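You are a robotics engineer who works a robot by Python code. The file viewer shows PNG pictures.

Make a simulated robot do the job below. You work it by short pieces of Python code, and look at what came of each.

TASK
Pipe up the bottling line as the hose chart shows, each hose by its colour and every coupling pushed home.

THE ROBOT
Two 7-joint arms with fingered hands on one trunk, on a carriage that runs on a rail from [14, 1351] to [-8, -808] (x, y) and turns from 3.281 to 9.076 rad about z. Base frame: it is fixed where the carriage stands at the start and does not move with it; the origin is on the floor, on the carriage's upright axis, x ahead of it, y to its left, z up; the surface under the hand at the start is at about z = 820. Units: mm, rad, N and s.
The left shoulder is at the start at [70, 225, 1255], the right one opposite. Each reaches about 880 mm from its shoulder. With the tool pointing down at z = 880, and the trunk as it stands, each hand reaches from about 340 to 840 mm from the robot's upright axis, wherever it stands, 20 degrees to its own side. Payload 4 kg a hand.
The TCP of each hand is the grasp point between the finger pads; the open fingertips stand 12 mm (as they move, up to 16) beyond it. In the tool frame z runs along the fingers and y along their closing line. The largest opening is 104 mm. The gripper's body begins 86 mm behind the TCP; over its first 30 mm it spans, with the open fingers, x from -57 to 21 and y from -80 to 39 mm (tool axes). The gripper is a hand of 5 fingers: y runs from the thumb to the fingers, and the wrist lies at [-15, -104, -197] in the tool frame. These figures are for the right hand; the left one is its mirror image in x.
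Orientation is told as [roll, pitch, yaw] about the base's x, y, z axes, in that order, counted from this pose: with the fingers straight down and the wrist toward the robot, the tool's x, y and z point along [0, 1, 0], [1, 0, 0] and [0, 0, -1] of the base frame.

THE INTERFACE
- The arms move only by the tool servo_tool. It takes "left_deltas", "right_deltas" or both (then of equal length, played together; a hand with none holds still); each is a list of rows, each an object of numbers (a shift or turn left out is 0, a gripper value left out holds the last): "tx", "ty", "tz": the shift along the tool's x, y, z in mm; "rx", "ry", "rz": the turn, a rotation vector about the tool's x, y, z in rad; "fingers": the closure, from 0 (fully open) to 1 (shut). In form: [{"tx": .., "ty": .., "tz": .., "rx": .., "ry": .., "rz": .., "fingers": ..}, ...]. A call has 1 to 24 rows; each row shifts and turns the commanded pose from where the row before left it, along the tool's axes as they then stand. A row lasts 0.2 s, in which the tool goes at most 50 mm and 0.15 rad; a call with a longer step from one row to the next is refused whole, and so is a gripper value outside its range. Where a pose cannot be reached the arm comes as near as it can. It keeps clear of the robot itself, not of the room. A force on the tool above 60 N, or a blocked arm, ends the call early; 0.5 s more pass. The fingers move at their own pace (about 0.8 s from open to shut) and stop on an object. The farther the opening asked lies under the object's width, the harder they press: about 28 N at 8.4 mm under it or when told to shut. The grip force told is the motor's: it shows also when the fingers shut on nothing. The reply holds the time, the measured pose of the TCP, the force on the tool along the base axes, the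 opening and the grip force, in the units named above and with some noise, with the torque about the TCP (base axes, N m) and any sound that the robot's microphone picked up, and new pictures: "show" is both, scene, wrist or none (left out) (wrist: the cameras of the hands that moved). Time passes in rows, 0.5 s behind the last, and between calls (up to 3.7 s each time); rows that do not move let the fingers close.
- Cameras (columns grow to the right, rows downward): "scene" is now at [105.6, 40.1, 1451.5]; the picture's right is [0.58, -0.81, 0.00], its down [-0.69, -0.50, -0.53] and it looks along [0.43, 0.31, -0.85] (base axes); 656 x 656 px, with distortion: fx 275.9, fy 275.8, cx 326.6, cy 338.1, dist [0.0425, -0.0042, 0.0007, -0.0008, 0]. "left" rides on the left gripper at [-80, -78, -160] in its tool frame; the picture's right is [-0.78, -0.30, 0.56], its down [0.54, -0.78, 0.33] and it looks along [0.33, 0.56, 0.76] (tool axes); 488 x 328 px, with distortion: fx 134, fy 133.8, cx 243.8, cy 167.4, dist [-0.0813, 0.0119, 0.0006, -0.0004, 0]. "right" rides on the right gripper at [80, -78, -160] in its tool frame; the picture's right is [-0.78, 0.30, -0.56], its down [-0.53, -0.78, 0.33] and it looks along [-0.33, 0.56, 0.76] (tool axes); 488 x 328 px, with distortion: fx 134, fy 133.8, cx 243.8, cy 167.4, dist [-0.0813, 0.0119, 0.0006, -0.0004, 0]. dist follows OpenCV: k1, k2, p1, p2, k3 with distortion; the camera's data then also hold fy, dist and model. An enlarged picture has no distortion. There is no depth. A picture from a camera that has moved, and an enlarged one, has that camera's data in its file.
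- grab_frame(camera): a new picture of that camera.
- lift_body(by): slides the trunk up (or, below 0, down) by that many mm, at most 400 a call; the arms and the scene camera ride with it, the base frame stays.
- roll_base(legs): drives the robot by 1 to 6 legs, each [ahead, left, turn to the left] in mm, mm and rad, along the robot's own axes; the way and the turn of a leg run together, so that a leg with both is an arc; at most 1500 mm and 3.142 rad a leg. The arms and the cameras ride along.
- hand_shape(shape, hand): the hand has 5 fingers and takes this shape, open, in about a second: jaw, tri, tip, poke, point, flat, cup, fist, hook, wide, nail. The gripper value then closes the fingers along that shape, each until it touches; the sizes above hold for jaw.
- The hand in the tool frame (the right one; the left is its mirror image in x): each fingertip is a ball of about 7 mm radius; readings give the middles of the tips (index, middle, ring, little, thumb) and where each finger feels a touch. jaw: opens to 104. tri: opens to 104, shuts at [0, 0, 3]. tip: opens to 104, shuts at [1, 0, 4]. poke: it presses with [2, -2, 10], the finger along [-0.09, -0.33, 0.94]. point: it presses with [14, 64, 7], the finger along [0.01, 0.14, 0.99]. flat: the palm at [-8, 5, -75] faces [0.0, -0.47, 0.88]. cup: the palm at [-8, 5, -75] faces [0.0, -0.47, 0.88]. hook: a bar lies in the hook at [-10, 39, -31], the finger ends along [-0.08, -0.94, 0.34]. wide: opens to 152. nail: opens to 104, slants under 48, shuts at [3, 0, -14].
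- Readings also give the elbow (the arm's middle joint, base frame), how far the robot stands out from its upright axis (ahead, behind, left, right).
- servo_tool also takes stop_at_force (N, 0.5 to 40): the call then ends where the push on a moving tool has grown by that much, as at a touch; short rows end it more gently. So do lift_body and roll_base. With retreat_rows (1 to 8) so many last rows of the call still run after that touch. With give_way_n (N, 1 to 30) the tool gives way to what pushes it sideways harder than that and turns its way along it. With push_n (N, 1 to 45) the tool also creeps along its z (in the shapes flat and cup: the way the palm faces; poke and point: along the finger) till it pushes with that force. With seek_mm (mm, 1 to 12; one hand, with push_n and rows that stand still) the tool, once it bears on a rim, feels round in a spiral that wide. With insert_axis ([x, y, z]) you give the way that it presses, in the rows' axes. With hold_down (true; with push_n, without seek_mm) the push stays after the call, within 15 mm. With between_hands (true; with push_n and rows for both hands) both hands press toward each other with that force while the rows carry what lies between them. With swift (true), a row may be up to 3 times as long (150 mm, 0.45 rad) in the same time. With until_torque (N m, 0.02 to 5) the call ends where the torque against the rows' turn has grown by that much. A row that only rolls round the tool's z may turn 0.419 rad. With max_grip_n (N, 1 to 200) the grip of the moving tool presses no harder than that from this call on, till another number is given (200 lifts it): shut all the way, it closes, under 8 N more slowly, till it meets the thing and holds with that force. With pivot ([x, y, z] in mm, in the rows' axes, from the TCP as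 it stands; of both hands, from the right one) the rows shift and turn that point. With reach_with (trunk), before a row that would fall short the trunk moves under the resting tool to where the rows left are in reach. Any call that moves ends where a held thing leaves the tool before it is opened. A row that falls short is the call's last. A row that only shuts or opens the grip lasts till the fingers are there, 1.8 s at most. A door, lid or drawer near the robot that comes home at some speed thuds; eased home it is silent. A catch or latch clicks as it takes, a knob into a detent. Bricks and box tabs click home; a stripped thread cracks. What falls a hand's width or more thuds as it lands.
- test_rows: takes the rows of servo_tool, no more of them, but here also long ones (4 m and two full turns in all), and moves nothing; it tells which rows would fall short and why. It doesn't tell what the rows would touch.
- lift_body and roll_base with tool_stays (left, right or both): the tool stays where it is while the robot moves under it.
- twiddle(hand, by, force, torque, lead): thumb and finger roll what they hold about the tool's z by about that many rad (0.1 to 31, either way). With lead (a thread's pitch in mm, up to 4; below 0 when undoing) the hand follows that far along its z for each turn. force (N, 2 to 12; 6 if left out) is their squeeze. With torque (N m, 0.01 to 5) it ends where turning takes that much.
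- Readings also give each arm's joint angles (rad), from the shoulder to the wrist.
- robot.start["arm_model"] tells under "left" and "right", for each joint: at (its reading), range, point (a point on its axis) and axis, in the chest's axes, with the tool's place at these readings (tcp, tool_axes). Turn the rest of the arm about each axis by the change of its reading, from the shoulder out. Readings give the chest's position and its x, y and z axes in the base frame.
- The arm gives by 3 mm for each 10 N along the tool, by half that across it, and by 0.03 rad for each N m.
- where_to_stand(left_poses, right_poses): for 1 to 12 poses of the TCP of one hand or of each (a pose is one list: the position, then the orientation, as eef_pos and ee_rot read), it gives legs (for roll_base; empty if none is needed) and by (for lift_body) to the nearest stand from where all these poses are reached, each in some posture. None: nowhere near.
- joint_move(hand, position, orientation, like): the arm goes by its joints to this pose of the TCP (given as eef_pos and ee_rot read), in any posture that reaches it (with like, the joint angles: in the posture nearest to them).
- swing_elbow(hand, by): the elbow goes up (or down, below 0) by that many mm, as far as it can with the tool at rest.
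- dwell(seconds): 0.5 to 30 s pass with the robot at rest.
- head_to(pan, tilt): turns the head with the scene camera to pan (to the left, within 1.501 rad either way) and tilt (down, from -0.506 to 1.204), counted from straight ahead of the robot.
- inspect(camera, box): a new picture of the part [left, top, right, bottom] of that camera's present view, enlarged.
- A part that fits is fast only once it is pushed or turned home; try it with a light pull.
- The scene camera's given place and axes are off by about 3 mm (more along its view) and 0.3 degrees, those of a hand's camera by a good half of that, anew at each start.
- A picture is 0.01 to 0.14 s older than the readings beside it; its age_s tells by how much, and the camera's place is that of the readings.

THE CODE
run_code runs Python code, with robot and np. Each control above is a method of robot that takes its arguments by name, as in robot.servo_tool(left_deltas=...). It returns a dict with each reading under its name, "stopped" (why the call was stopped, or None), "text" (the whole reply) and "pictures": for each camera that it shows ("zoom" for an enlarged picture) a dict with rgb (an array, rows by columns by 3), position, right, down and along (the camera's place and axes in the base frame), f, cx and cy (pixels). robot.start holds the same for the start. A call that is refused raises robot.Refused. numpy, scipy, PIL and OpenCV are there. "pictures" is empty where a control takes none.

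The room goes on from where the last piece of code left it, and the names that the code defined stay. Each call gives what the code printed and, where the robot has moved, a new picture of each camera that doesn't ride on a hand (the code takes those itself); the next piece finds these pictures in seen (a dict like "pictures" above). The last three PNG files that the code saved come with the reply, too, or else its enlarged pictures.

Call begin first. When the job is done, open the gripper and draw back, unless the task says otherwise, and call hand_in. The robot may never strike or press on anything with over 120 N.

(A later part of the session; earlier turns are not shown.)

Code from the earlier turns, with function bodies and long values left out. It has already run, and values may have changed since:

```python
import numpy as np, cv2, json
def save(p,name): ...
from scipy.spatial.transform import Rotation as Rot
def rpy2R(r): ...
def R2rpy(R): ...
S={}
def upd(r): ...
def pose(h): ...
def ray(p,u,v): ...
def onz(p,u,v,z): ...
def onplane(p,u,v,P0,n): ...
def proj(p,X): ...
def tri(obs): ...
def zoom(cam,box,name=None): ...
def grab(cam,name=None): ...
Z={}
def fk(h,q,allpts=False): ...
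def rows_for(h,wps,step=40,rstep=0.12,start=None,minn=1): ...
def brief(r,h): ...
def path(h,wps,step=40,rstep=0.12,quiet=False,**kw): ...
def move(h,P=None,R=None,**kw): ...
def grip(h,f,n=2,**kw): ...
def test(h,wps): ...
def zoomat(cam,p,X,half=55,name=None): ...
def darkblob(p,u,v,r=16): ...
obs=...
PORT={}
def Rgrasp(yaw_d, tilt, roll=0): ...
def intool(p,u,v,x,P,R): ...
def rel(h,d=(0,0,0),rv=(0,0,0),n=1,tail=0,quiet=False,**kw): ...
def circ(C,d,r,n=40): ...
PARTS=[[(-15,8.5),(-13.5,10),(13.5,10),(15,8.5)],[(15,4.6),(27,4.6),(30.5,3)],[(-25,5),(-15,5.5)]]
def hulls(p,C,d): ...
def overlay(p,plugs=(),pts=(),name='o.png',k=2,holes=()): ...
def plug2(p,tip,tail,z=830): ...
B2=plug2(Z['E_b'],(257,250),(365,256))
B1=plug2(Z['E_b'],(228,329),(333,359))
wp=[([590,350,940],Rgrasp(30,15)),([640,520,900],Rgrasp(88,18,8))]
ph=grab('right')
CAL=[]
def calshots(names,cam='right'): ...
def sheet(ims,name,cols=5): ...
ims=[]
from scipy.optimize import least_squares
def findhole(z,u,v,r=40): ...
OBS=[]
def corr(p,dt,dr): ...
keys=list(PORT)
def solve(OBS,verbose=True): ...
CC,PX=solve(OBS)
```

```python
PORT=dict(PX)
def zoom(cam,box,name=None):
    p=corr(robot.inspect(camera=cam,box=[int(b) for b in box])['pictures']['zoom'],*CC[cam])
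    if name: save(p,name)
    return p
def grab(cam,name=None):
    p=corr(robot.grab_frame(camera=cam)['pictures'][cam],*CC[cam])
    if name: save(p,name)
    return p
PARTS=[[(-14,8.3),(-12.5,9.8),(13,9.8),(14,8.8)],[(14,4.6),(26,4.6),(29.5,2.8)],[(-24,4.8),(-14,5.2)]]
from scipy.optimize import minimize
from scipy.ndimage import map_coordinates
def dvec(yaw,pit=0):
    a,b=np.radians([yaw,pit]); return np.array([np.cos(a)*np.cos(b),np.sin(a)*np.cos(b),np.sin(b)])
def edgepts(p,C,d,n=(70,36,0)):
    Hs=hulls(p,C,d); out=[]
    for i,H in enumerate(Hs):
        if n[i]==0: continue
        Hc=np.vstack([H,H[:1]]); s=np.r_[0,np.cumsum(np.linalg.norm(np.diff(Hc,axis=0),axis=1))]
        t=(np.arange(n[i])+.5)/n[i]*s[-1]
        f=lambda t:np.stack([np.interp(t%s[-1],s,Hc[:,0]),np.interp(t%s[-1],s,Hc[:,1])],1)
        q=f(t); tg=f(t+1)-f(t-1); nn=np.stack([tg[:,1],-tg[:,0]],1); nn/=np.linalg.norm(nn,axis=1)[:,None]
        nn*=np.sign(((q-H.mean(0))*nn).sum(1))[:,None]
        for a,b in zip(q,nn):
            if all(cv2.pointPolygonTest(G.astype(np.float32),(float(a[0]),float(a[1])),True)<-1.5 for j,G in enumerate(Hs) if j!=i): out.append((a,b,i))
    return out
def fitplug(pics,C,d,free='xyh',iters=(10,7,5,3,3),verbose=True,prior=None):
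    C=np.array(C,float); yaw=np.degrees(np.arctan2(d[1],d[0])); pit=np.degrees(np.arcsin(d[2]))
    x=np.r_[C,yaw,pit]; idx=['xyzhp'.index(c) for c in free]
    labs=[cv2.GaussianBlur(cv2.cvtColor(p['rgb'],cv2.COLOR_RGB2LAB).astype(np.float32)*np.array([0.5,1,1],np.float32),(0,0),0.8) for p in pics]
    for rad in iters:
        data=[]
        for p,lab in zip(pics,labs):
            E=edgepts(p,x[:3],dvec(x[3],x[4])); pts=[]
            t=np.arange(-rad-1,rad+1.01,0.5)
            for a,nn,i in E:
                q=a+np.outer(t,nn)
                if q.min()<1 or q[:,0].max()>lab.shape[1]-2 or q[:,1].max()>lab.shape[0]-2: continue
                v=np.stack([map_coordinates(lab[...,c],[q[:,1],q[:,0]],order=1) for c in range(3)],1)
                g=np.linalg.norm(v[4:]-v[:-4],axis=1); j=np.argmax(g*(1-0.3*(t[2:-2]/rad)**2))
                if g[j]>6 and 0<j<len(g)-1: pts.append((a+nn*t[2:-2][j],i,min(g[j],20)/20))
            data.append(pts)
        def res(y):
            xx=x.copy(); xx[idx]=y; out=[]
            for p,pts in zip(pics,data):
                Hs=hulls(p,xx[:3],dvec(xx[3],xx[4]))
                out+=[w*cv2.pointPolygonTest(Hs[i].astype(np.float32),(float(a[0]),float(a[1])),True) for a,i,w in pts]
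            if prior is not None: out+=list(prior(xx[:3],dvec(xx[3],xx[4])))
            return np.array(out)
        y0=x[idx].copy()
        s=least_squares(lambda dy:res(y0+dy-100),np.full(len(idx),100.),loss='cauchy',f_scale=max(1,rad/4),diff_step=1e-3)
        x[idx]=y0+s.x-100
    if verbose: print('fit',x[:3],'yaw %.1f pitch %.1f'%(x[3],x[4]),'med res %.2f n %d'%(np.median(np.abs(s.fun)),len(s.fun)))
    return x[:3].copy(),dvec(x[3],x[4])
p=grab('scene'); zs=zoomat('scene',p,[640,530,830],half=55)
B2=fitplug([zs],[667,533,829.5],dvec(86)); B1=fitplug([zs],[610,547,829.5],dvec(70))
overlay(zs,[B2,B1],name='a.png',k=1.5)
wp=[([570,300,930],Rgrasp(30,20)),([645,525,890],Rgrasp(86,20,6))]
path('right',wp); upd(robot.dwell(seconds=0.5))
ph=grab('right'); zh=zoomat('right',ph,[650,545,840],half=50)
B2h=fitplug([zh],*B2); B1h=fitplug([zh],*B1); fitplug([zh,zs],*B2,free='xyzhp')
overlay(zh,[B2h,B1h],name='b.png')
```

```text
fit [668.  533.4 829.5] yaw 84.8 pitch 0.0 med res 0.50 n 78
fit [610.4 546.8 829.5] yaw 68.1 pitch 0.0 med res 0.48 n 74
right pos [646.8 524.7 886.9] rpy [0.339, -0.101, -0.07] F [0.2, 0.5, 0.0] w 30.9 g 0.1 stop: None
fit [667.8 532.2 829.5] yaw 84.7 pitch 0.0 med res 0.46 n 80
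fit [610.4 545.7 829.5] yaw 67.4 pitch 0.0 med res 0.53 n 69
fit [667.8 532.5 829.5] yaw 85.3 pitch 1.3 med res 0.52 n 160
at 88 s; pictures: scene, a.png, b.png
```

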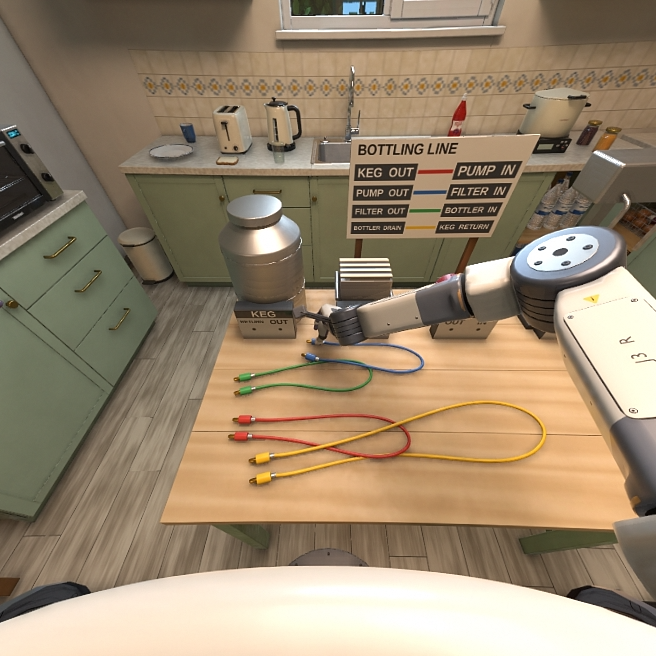

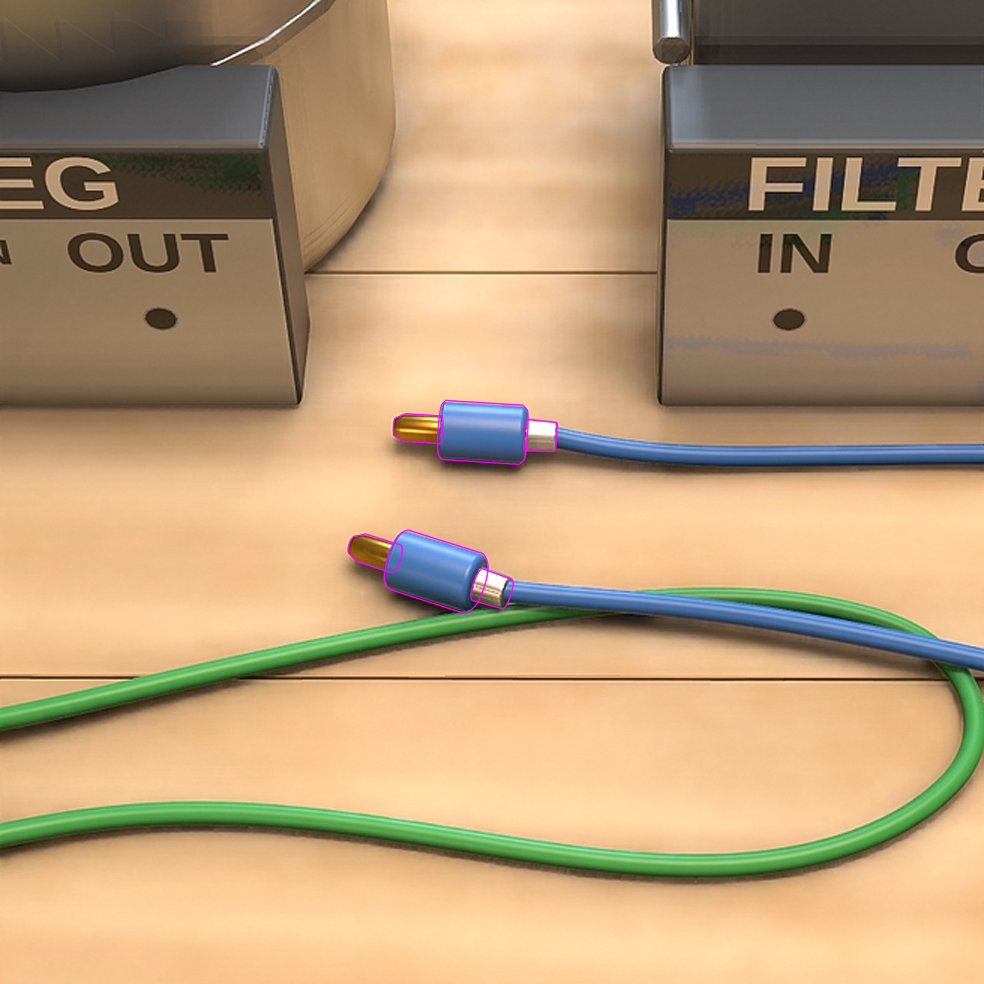

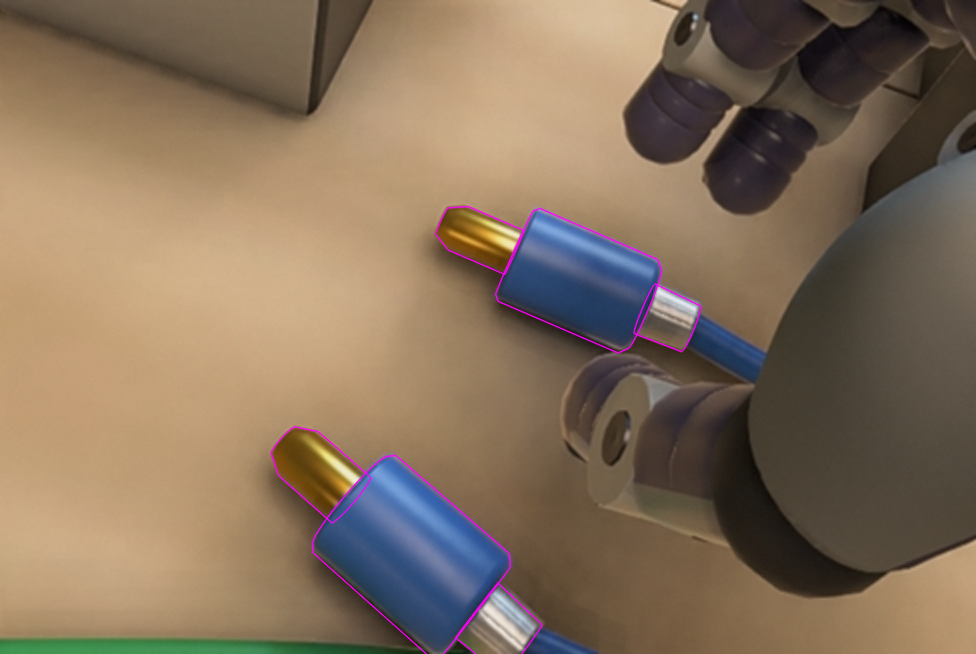

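```python
def settle(h,P,R,tol=0.6,n=3,**kw):
    for i in range(n):
        upd(robot.dwell(seconds=0.5)); Pm,Rm=pose(h)
        e=np.array(P)-Pm; w=Rot.from_matrix(R@Rm.T).as_rotvec()
        if np.linalg.norm(e)<tol and np.linalg.norm(w)<0.008: break
        rel(h,e,w,n=2,tail=1,quiet=True,**kw)
    upd(robot.dwell(seconds=0.5)); print('settled',pose(h)[0],'target',np.array(P))
Rp=Rgrasp(85,-6,6)
path('right',[([645,530,890],Rp),([667,532.5,880],Rp)],step=15)
r=move('right',[667.3,532.5,850],Rp,step=5,stop_at_force=4)
settle('right',[667.3,532.5,848],Rp)
zoom('right',[170,120,320,240],'a.png')
r=rel('right',(0,0,-16),n=8,stop_at_force=2.5)
zoom('right',[190,140,300,230],'b.png')
```

```text
right pos [667.5 534.5 881.3] rpy [-0.099, -0.105, -0.09] F [-0.3, 0.0, 0.2] w 30.9 g 0.0 stop: None
right pos [670.  531.1 849.6] rpy [-0.105, -0.107, -0.087] F [-0.3, 0.6, 0.2] w 30.9 g 0.1 stop: None
settled [667.2 529.9 849.9] target [667.3 532.5 848. ]
right pos [667.4 533.3 833.6] rpy [-0.107, -0.107, -0.087] F [0.3, 0.2, 0.9] w 31.6 g 0.0 stop: stopped in row 8 (right hand): the force on the tool changed by as much as was asked; the commanded pose now lies on the row's line, as far along as the tool got
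at 98 s; pictures: scene, a.png, b.png
```

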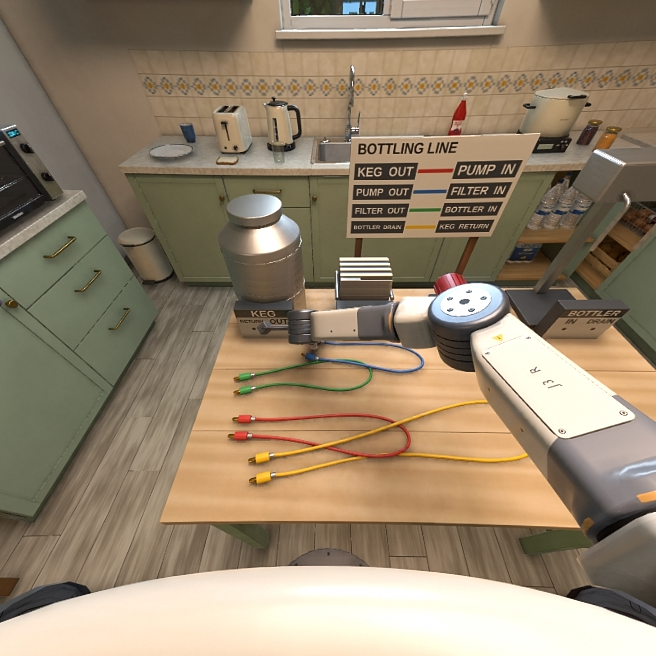

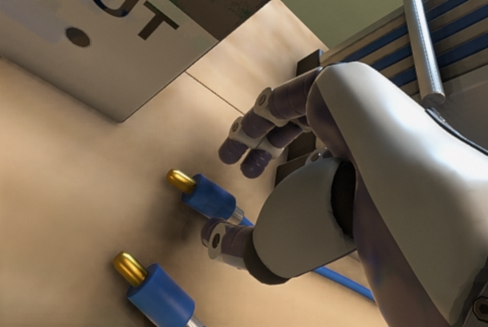

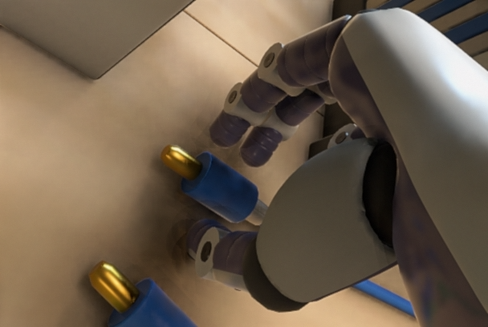

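```python
rel('right',(0,0,0.8))
r=grip('right',1.0,n=3,max_grip_n=15); print(S['right_fingertips'])
z1=zoom('right',[190,140,300,230],'a.png')
def inhand(C,d,h='right'):
    P,R=pose(h); c=R.T@(C-P); a=R.T@d
    print('in hand',c,'tilt %.1f skew %.1f'%(np.degrees(np.arctan2(a[2],a[0])),np.degrees(np.arcsin(a[1]))))
    return c,a
def outhand(c,a,h='right'):
    P,R=pose(h); return P+R@c,R@a
f=fitplug([z1],*B2); IH=inhand(*f)
rel('right',(-10,0,45),n=6,tail=2); print(S['right_fingertips'])
z2=zoom('right',[190,140,300,230]); overlay(z2,[outhand(*IH)],name='b.png')
```

```text
right pos [667.4 531.1 835.8] rpy [-0.107, -0.107, -0.087] F [0.2, 1.1, 0.1] w 31.5 g 0.1 stop: None
right pos [667.8 530.9 836.1] rpy [-0.107, -0.107, -0.087] F [0.5, -0.3, -0.7] w 13.8 g 15.1 stop: None
    right_touch: [[8.8, 7.3, 4.8], [-9.3, 7.0, 5.3], -, -, [0.0, -10.1, 2.8]]
[[7.9, 13.0, 4.2], [-9.1, 11.6, 4.1], [-25.0, -7.2, -62.0], [-35.6, -7.4, -67.7], [0.2, -15.0, 1.8]]
fit [667.2 532.7 829.5] yaw 82.0 pitch 0.0 med res 0.49 n 59
in hand [ 2.4 -1.5  6.3] tilt -5.8 skew 3.0
right pos [662.6 530.5 860.7] rpy [-0.107, -0.107, -0.089] F [-0.3, 0.2, -0.3] w 0.1 g 1.8 stop: stopped in row 5 (right hand): the held thing left the tool; the commanded pose is now the measured one
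[[8.6, 7.0, 3.9], [-9.1, 3.6, 3.7], [-25.6, -7.5, -56.2], [-35.8, -8.8, -62.8], [-0.7, -8.5, 3.4]]
at 102 s; pictures: scene, a.png, b.png
```

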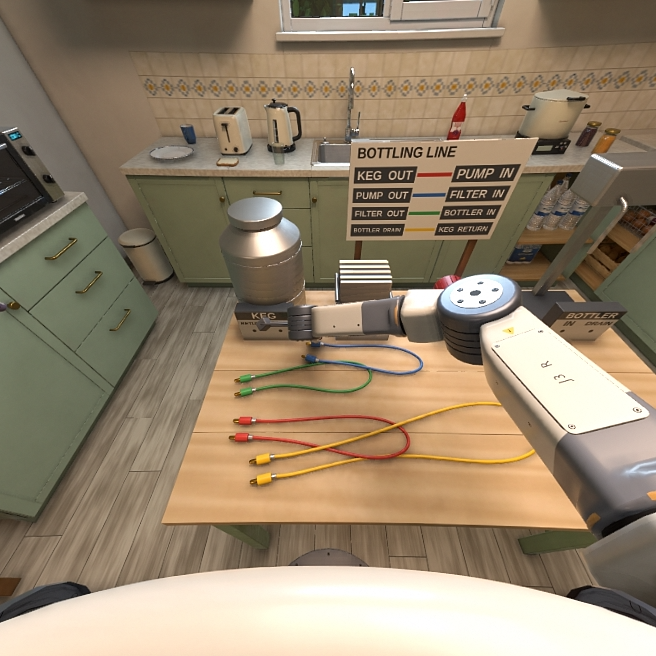

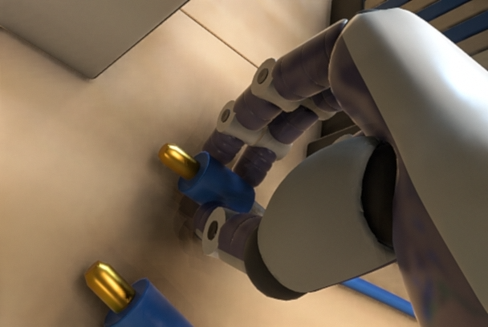

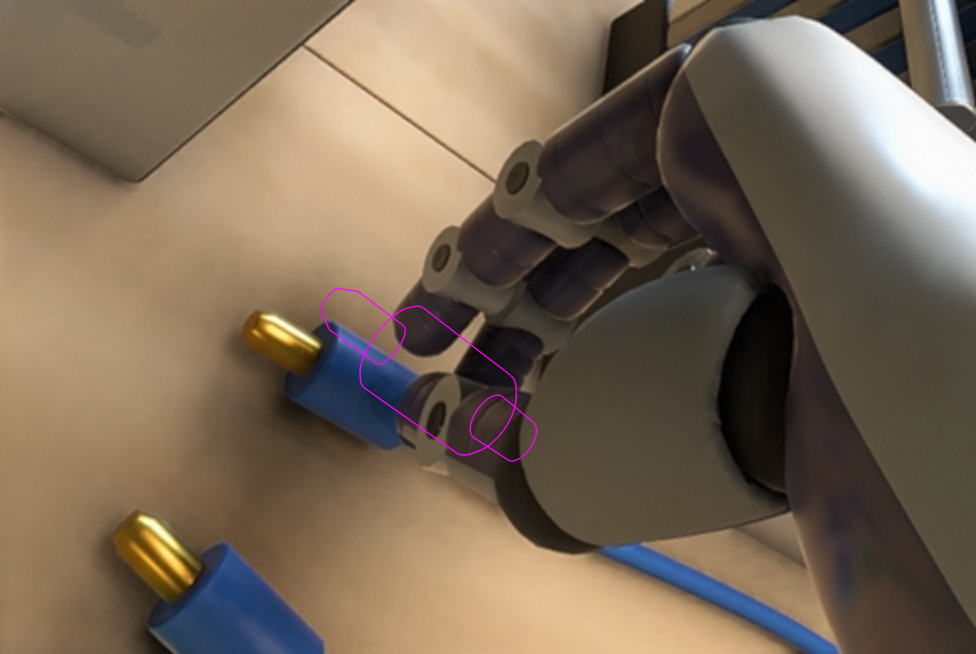

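```python
grip('right',0.70,max_grip_n=200)
ph=grab('right'); zh=zoomat('right',ph,[665,535,830],half=45)
B2=fitplug([zh],*B2); overlay(zh,[B2],name='a.png')
hd=np.degrees(np.arctan2(B2[1][1],B2[1][0])); Rp=Rgrasp(hd,-3,0)
move('right',B2[0]+[0,0,22],Rp,step=6,stop_at_force=4)
r=rel('right',(0,0,-24),n=12,stop_at_force=3)
r=upd(robot.servo_tool(right_deltas=[{}]*4,push_n=4)); brief(r,'right'); print(S['right_fingertips'])
zh=zoom('right',[190,140,300,230]); f=fitplug([zh],*B2); inhand(*f); overlay(zh,[f],name='b.png')
```

```text
right pos [662.5 530.6 860.6] rpy [-0.107, -0.107, -0.087] F [-0.4, -0.4, 0.4] w 30.9 g 0.1 stop: None
fit [665.9 536.5 829.5] yaw 75.0 pitch 0.0 med res 0.72 n 32
right pos [666.3 537.7 852.4] rpy [-0.049, 0.002, -0.264] F [-0.1, -0.1, -0.2] w 30.9 g 0.0 stop: None
right pos [666.1 535.4 832. ] rpy [-0.049, 0.0, -0.262] F [-0.3, -0.6, 0.3] w 31.5 g 0.0 stop: stopped in row 12 (right hand): the force on the tool changed by as much as was asked; the commanded pose now lies on the row's line, as far along as the tool got
right pos [666.3 535.2 832.1] rpy [-0.049, -0.003, -0.262] F [0.1, -1.8, 4.8] w 31.1 g 0.0 stop: None
    right_touch: [[13.3, 23.1, 12.1], -, -, -, -]
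[[8.1, 22.5, 4.1], [-8.3, 23.0, 4.0], [-24.3, -7.0, -55.4], [-36.2, -8.3, -60.7], [0.1, -24.1, 1.8]]
fit [665.1 536.9 829.5] yaw 76.4 pitch 0.0 med res 0.52 n 40
in hand [ 1.5 -1.6  2.5] tilt -2.8 skew -1.4
at 109 s; pictures: scene, a.png, b.png
```

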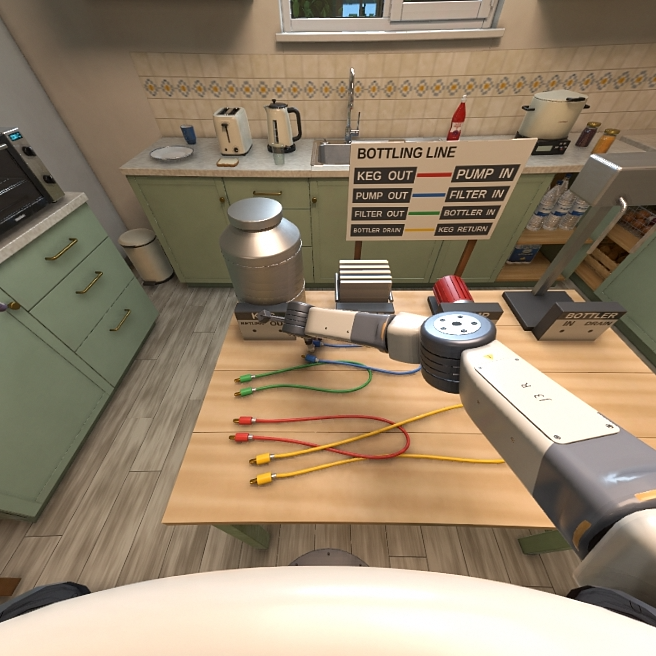

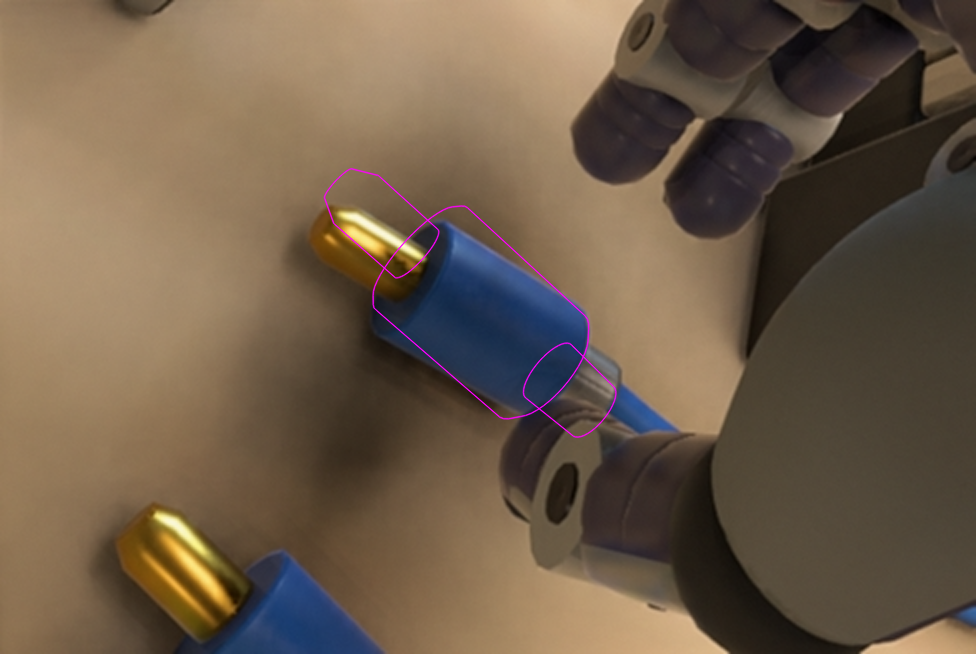

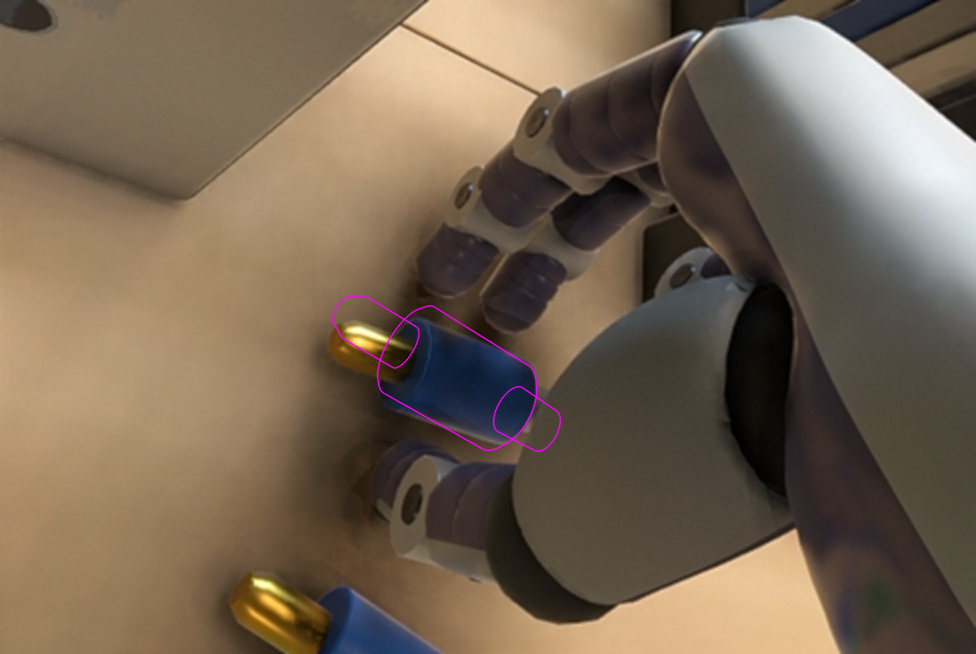

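```python
def score(p,C,d):
    lab=p.get('_lab')
    if lab is None: lab=p['_lab']=cv2.GaussianBlur(cv2.cvtColor(p['rgb'],cv2.COLOR_RGB2LAB).astype(np.float32)*np.array([0.5,1,1],np.float32),(0,0),1.0)
    E=edgepts(p,C,d); a=np.array([e[0] for e in E]); n=np.array([e[1] for e in E])
    f=lambda q:np.stack([map_coordinates(lab[...,c],[q[:,1],q[:,0]],order=1,mode='nearest') for c in range(3)],1)
    return np.minimum(np.linalg.norm(f(a+1.5*n)-f(a-1.5*n),axis=1),20).mean()
def fitms(pics,C,d,free='xyh',dy=(-14,0,14),dp=4):
    yaw=np.degrees(np.arctan2(d[1],d[0])); pit=np.degrees(np.arcsin(d[2])); best=None
    for a in dy:
        for o in [(0,0),(dp,0),(-dp,0),(0,dp),(0,-dp)]:
            try: f=fitplug(pics,np.array(C)+[o[0],o[1],0],dvec(yaw+a,pit),free,iters=(14,9,5,3),verbose=False)
            except Exception as e: continue
            s=sum(score(p,*f) for p in pics)
            if best is None or s>best[0]: best=(s,f)
    print('score %.1f'%best[0],end=' ')
    return fitplug(pics,*best[1],free,iters=(4,3))
def hdg(f): return np.degrees(np.arctan2(f[1][1],f[1][0]))
rel('right',(0,0,20),n=3,tail=2)
zh=zoom('right',[180,140,290,230]); B2=fitms([zh],B2[0],dvec(88)); overlay(zh,[B2],name='a.png')
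```

```text
right pos [666.6 536.1 851.3] rpy [-0.05, -0.001, -0.262] F [-0.1, -0.5, -0.4] w 32.9 g 0.0 stop: None
score 13.8 fit [664.6 534.9 829.5] yaw 86.0 pitch 0.0 med res 0.48 n 72
at 110 s; pictures: scene, a.png
```

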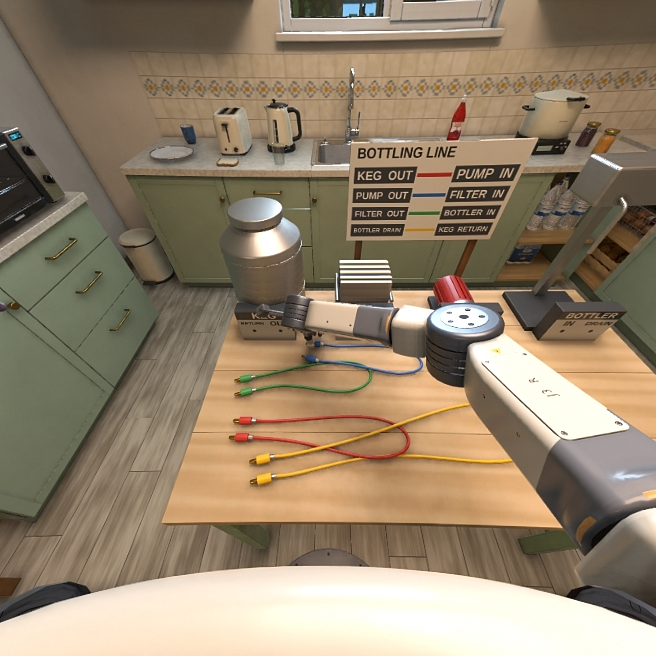

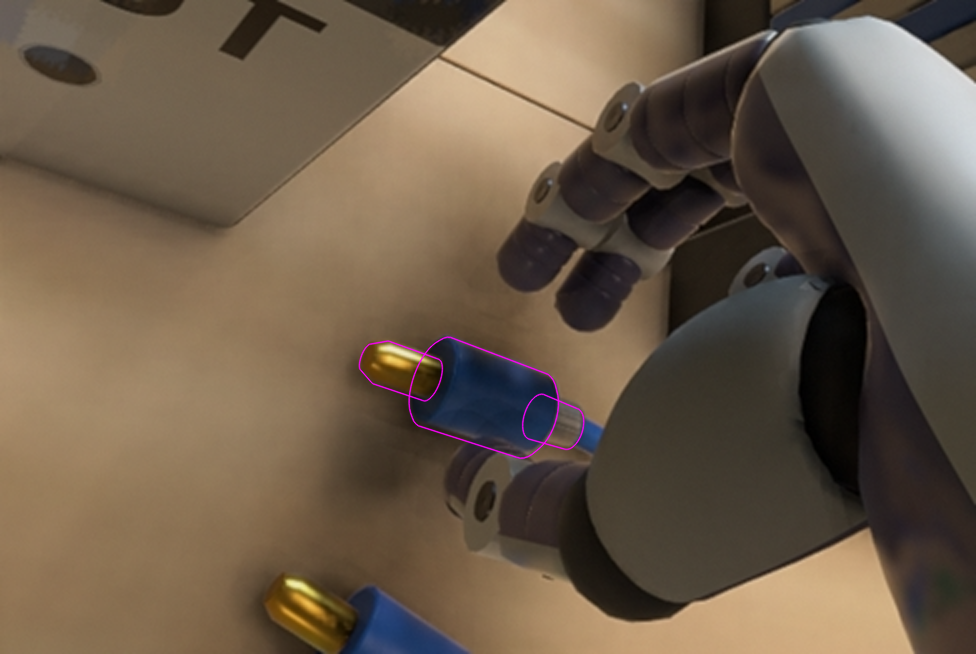

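```python
def tipsz(h='right'):
    P,R=pose(h); T=np.array(S[h+'_fingertips']); W=P+T@R.T
    print('tips tool',T[[0,1,4]].tolist(),'z',W[[0,1,4],2])
Rp=Rgrasp(85,0,2)
move('right',B2[0]+[0,0,18],Rp,step=6,rstep=0.06,stop_at_force=4)
r=rel('right',(0,0,-22),n=11,stop_at_force=3)
r=upd(robot.servo_tool(right_deltas=[{}]*4,push_n=5)); brief(r,'right'); tipsz()
r=upd(robot.servo_tool(right_deltas=[{'fingers':1.0},{},{},{}],push_n=5,max_grip_n=12)); brief(r,'right'); tipsz()
z1=zoom('right',[190,140,300,230]); f=fitplug([z1],*B2); IH=inhand(*f); overlay(z1,[f],name='a.png')
```

```text
right pos [663.5 535.4 847.1] rpy [-0.005, -0.033, -0.092] F [0.0, 0.7, -0.2] w 32.9 g 0.1 stop: None
right pos [663.7 536.  832.5] rpy [-0.004, -0.033, -0.091] F [-0.1, 0.1, -0.7] w 32.6 g 0.1 stop: stopped in row 9 (right hand): the force on the tool changed by as much as was asked; the commanded pose now lies on the row's line, as far along as the tool got
right pos [662.  534.1 833.7] rpy [-0.002, -0.031, -0.091] F [-0.7, 0.7, 4.6] w 33.4 g 0.0 stop: None
    right_touch: [-, -, -, -, [3.7, -27.3, 11.9]]
tips tool [[8.0, 22.9, 4.8], [-8.3, 23.0, 4.0], [0.1, -24.1, 1.8]] z [829.6 830.4 831.2]
right pos [661.5 534.6 833.7] rpy [-0.004, -0.033, -0.091] F [-2.0, 0.3, 3.7] w 13.0 g 12.3 stop: None
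    right_touch: [[7.8, 6.7, 4.1], [-9.9, 7.2, 3.0], -, -, [1.2, -14.3, 5.6]]
tips tool [[7.6, 10.8, 3.4], [-8.0, 12.2, 3.5], [-0.2, -17.9, 2.7]] z [830.6 830.6 830.4]
fit [664.7 538.5 829.5] yaw 78.3 pitch 0.0 med res 0.62 n 25
in hand [4.1 2.7 4.3] tilt -0.0 skew 6.5
at 117 s; pictures: scene, a.png
```

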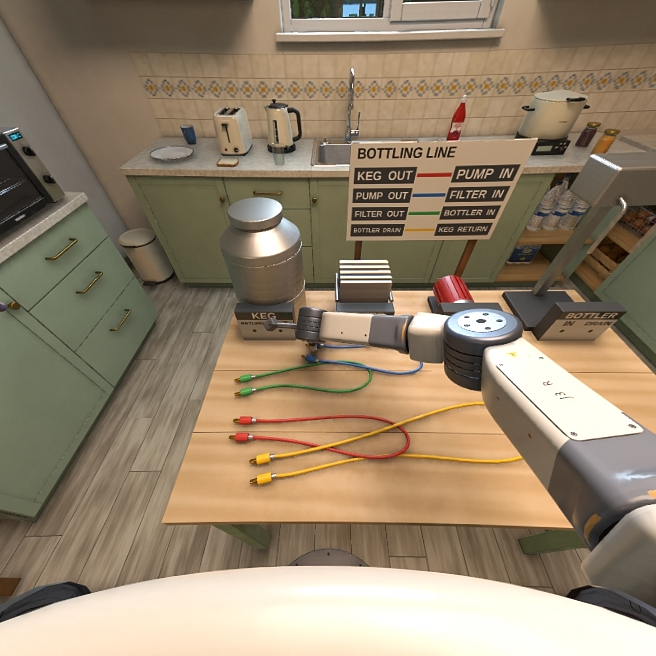

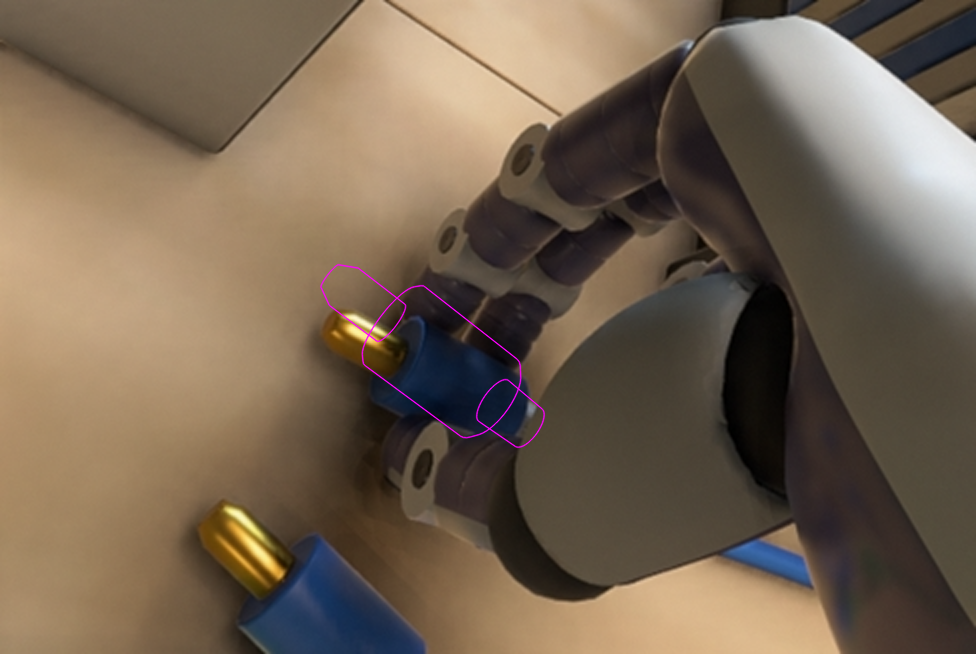

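```python
def fit_inhand(name=None,c0=None,a0=None,free='xyzhp',extra=(),ms=True,h='right'):
    z=zoom(h,[195,150,290,214] if h=='right' else [198,150,293,214]); P,R=pose(h)
    T=np.array(S[h+'_fingertips']); ymid=((T[0,1]+T[1,1])/2+T[4,1])/2+0.7
    def prior(C,d):
        c=R.T@(C-P); a=R.T@d
        sk=(T[0,1]-T[1,1])/17
        return [(c[1]-ymid)*2.0,(a[1]-sk)*25]
    best=None
    c0=np.array([0,ymid,3.5]) if c0 is None else c0; a0=np.array([1.,0,0]) if a0 is None else a0
    for dc in ([(0,0,0),(3,0,0),(-3,0,0),(0,0,3),(0,0,-3)] if ms else [(0,0,0)]):
        for da in ([0,10,-10] if ms else [0]):
            a=Rot.from_rotvec([0,-np.radians(da),0]).apply(a0)
            try: f=fitplug([z]+list(extra),P+R@(c0+dc),R@a,free,iters=(14,9,5,3),verbose=False,prior=prior)
            except Exception as e: continue
            s=sum(score(q,*f) for q in [z]+list(extra))
            if best is None or s>best[0]: best=(s,f)
    f=fitplug([z]+list(extra),*best[1],free,iters=(4,3),prior=prior)
    if name: overlay(z,[f],name=name)
    return inhand(*f,h=h),z
rel('right',(0,0,8),n=4,tail=2); tipsz()
rel('right',(0,0,12),n=3,tail=2); tipsz()
IH,z=fit_inhand('a.png')
```

```text
right pos [663.  533.9 839.3] rpy [-0.004, -0.036, -0.091] F [0.8, -0.5, -0.2] w 12.1 g 12.1 stop: None
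    right_touch: [[8.3, 6.3, 4.8], [-8.9, 7.4, 3.2], -, -, [0.0, -12.1, 2.6]]
tips tool [[7.6, 10.8, 3.4], [-9.3, 11.0, 2.7], [-0.2, -17.9, 2.7]] z [836.3 837.  836. ]
right pos [662.6 535.  852.5] rpy [-0.004, -0.035, -0.091] F [0.4, 0.6, -1.3] w 12.1 g 11.6 stop: None
    right_touch: [[7.5, 5.9, 4.6], [-8.4, 7.3, 2.6], -, -, [0.5, -12.2, 2.9]]
tips tool [[7.6, 10.8, 3.4], [-8.8, 12.4, 3.6], [-0.2, -17.9, 2.7]] z [849.4 849.4 849.2]
fit [666.5 528.9 835.5] yaw 84.7 pitch -8.2 med res 0.35 n 61
in hand [-5.6  3.8 17.2] tilt 8.0 skew -0.2
at 119 s; pictures: scene, a.png
```

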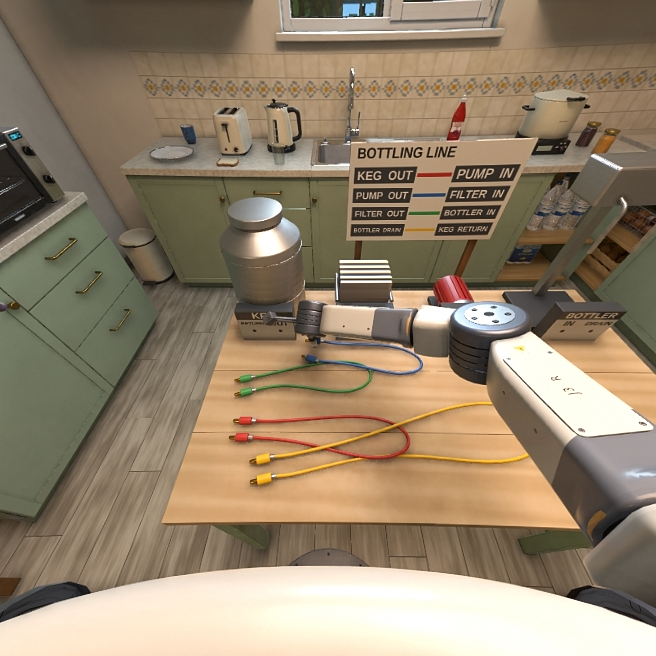

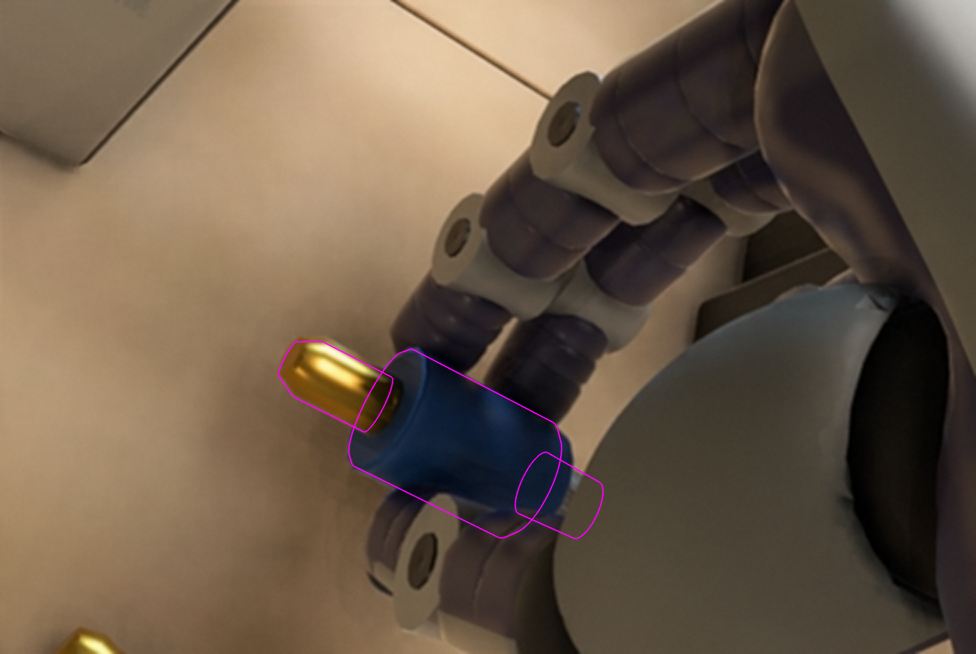

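```python
def fitplug(pics,C,d,free='xyh',iters=(10,7,5,3,3),verbose=True,prior=None):
    C=np.array(C,float); yaw=np.degrees(np.arctan2(d[1],d[0])); pit=np.degrees(np.arcsin(d[2]))
    x=np.r_[C,yaw,pit]; idx=['xyzhp'.index(c) for c in free]
    labs=[cv2.GaussianBlur(cv2.cvtColor(p['rgb'],cv2.COLOR_RGB2LAB).astype(np.float32)*np.array([0.5,1,1],np.float32),(0,0),0.8) for p in pics]
    for rad in iters:
        data=[]
        for p,lab in zip(pics,labs):
            E=edgepts(p,x[:3],dvec(x[3],x[4])); pts=[]
            t=np.arange(-rad-1,rad+1.01,0.5)
            for a,nn,i in E:
                q=a+np.outer(t,nn)
                if q.min()<1 or q[:,0].max()>lab.shape[1]-2 or q[:,1].max()>lab.shape[0]-2: continue
                v=np.stack([map_coordinates(lab[...,c],[q[:,1],q[:,0]],order=1) for c in range(3)],1)
                g=np.linalg.norm(v[4:]-v[:-4],axis=1); j=np.argmax(g*(1-0.3*(t[2:-2]/rad)**2))
                if g[j]>4 and 0<j<len(g)-1: pts.append((a+nn*t[2:-2][j],i,min(g[j],12)/12))
            data.append(pts)
        fs=max(1,rad/4)
        def res(y):
            xx=x.copy(); xx[idx]=y; out=[]
            for p,pts in zip(pics,data):
                Hs=hulls(p,xx[:3],dvec(xx[3],xx[4]))
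                out+=[w*cv2.pointPolygonTest(Hs[i].astype(np.float32),(float(a[0]),float(a[1])),True) for a,i,w in pts]
            out=np.array(out); out=np.sign(out)*fs*np.sqrt(np.log1p((out/fs)**2))
            if prior is not None: out=np.r_[out,prior(xx[:3],dvec(xx[3],xx[4]))]
            return out
        y0=x[idx].copy()
        s=least_squares(lambda dy:res(y0+dy-100),np.full(len(idx),100.),diff_step=1e-3,max_nfev=25)
        x[idx]=y0+s.x-100
    if verbose: print('fit',x[:3],'yaw %.1f pitch %.1f'%(x[3],x[4]),'med res %.2f n %d'%(np.median(np.abs(s.fun)),len(s.fun)))
    return x[:3].copy(),dvec(x[3],x[4])
def touches(h='right',n=4):
    TT=[];FF=[]
    for i in range(n):
        r=upd(robot.dwell(seconds=0.5)); t=r.get(h+'_touch')
        FF.append(np.array(r[h+'_fingertips'])[[0,1,4]])
        try: TT.append(np.array([t[0],t[1],t[4]],float))
        except Exception: print('touch',t)
    return (np.mean(TT,0) if TT else None),np.mean(FF,0)
def fit_inhand(name=None,c0=None,a0=None,free='xyzhp',extra=(),ms=True,h='right',w=1.0):
    Tc,T=touches(h); print('contacts',None if Tc is None else np.round(Tc,1).tolist(),'tips',np.round(T,1).tolist())
    z=zoom(h,[195,150,290,214]); P,R=pose(h)
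    ymid=((Tc[0,1]+Tc[1,1])/2+Tc[2,1])/2 if Tc is not None else ((T[0,1]+T[1,1])/2+T[2,1])/2+0.7
    sk=(T[0,1]-T[1,1])/17
    def prior(C,d):
        c=R.T@(C-P); a=R.T@d
        return [(c[1]-ymid)*8.0*w,(a[1]-sk)*40*w]
    best=None
    c0=np.array([0,ymid,3.5]) if c0 is None else np.array([c0[0],ymid,c0[2]]); a0=np.array([1.,0,0]) if a0 is None else a0
    for dc in ([(0,0,0),(3,0,0),(-3,0,0),(0,0,3),(0,0,-3)] if ms else [(0,0,0)]):
        for da in ([0,10,-10] if ms else [0]):
            a=Rot.from_rotvec([0,-np.radians(da),0]).apply(a0)
            try: f=fitplug([z]+list(extra),P+R@(c0+dc),R@a,free,iters=(14,9,5,3),verbose=False,prior=prior)
            except Exception as e: continue
            s=sum(score(q,*f) for q in [z]+list(extra))
            if best is None or s>best[0]: best=(s,f)
    f=fitplug([z]+list(extra),*best[1],free,iters=(4,3),prior=prior)
    if name: overlay(z,[f],name=name)
    return inhand(*f,h=h),z
wp=[([635,530,875],Rgrasp(85,0,2)),([615,470,890],Rgrasp(75,0,0)),([605,360,890],Rgrasp(55,0,0))]
test('right',wp); path('right',wp,step=15,rstep=0.06)
IH,z=fit_inhand('a.png')
p=grab('scene'); zs=zoomat('scene',p,pose('right')[0],half=55); overlay(zs,[outhand(*IH)],name='b.png',k=1.5)
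```

```text
every row is in reach
right fingertips at the last pose, as now bent (base frame): [[620.0, 360.0, 884.0], [611.0, 346.0, 885.0], [588.0, 342.0, 953.0], [581.0, 333.0, 958.0], [591.0, 370.0, 885.0]]
right pos [607.9 360.5 887.3] rpy [0.003, 0.005, -0.612] F [0.1, 0.4, -0.4] w 12.2 g 12.3 stop: None
    right_touch: [[7.6, 4.9, 3.9], [-10.0, 6.8, 3.4], -, -, [0.1, -12.9, 3.2]]
contacts [[7.6, 6.1, 4.3], [-9.5, 6.8, 3.2], [0.0, -12.0, 3.3]] tips [[7.6, 10.8, 3.4], [-8.6, 11.9, 4.1], [-0.2, -17.9, 2.7]]
fit [605.1 361.3 882. ] yaw 56.7 pitch 1.3 med res 0.47 n 66
in hand [-1.1 -2.8  5.2] tilt -1.2 skew -1.7
at 125 s; pictures: scene, a.png, b.png
```

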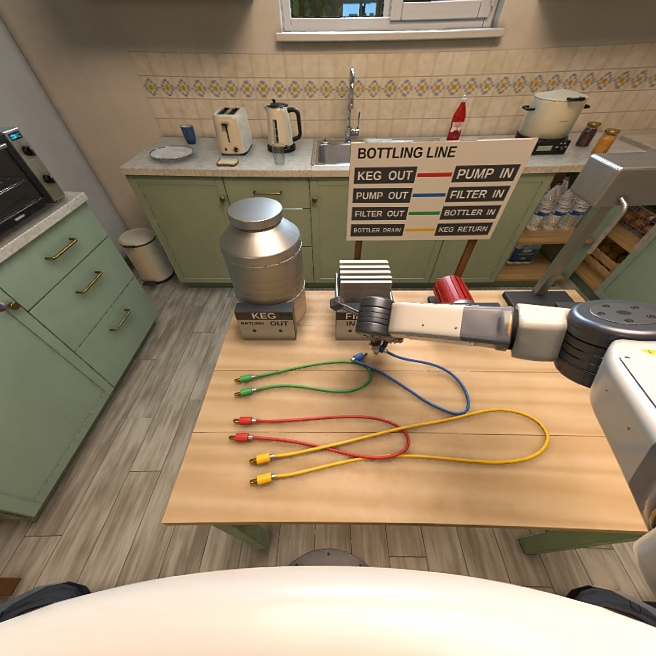

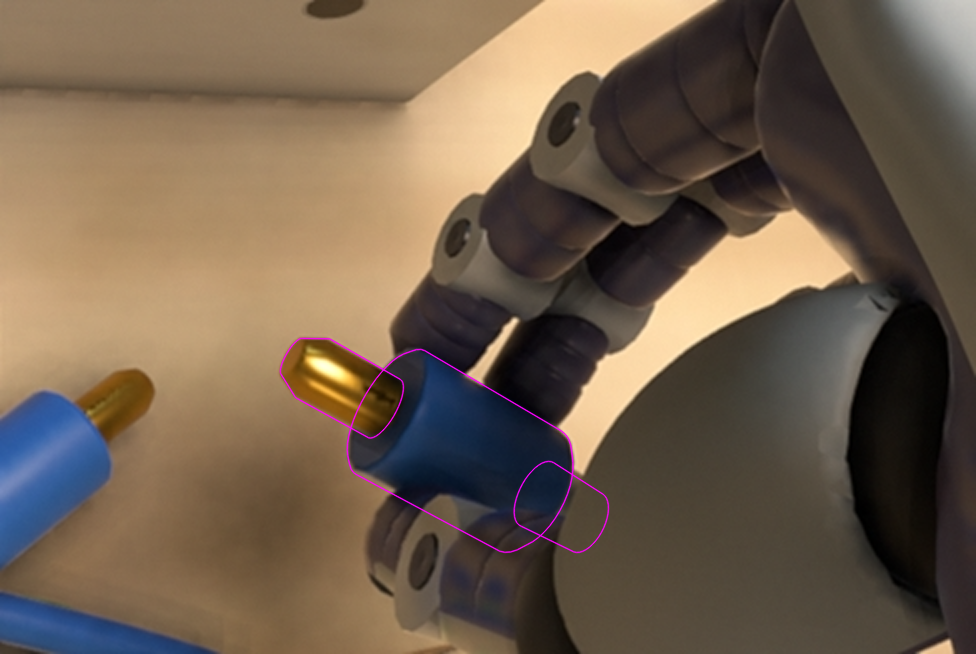

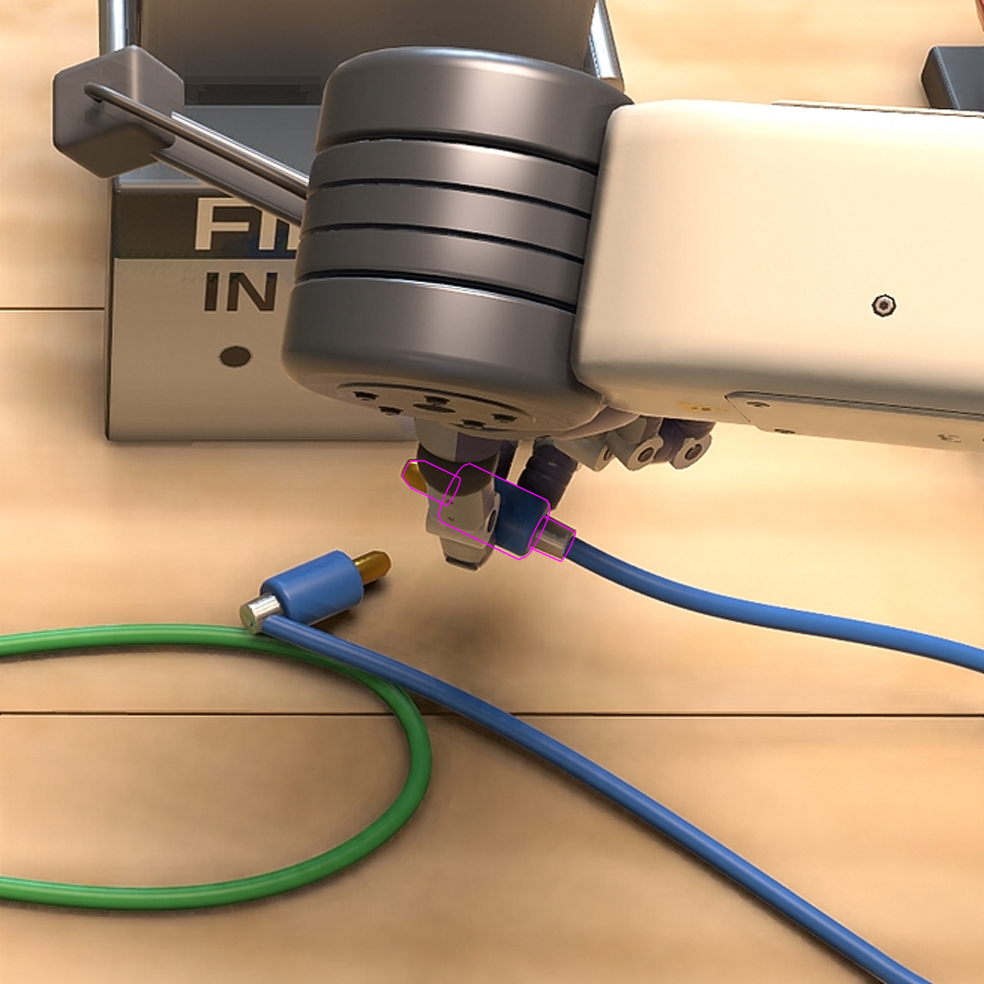

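```python
wp=[([615,270,900],Rgrasp(45,0,0)),([625,170,900],Rgrasp(20,0,0)),([622,150,880],Rgrasp(5,0,0))]
test('right',wp); path('right',wp,step=12,rstep=0.05)
print(S['right_joint angles'],S['right_elbow'],S['right_mean force'] if 'right_mean force' in S else '')
r=upd(robot.dwell(seconds=2)); print(r['right_mean force'],r['right_moment'])
p=grab('scene'); zoomat('scene',p,[550,230,830],half=90,name='a.png')
grab('right','b.png')
```

```text
every row is in reach
right fingertips at the last pose, as now bent (base frame): [[630.0, 139.0, 877.0], [613.0, 136.0, 877.0], [596.0, 151.0, 947.0], [584.0, 151.0, 951.0], [619.0, 167.0, 878.0]]
right pos [620.2 149.3 880.9] rpy [0.008, 0.001, -1.483] F [0.2, -0.4, 0.2] w 12.9 g 12.3 stop: None
    right_touch: [[9.4, 5.4, 3.6], [-8.5, 6.2, 3.1], -, -, [1.3, -13.1, 2.8]]
[1.286, 0.658, -1.634, 1.293, -2.264, 1.649, -0.942] [338.4, 82.0, 1169.1] [0.49, 0.39, 0.05]
[0.32, 0.14, -0.23] [-0.05, 0.02, 0.02]
at 132 s; pictures: scene, a.png, b.png
```

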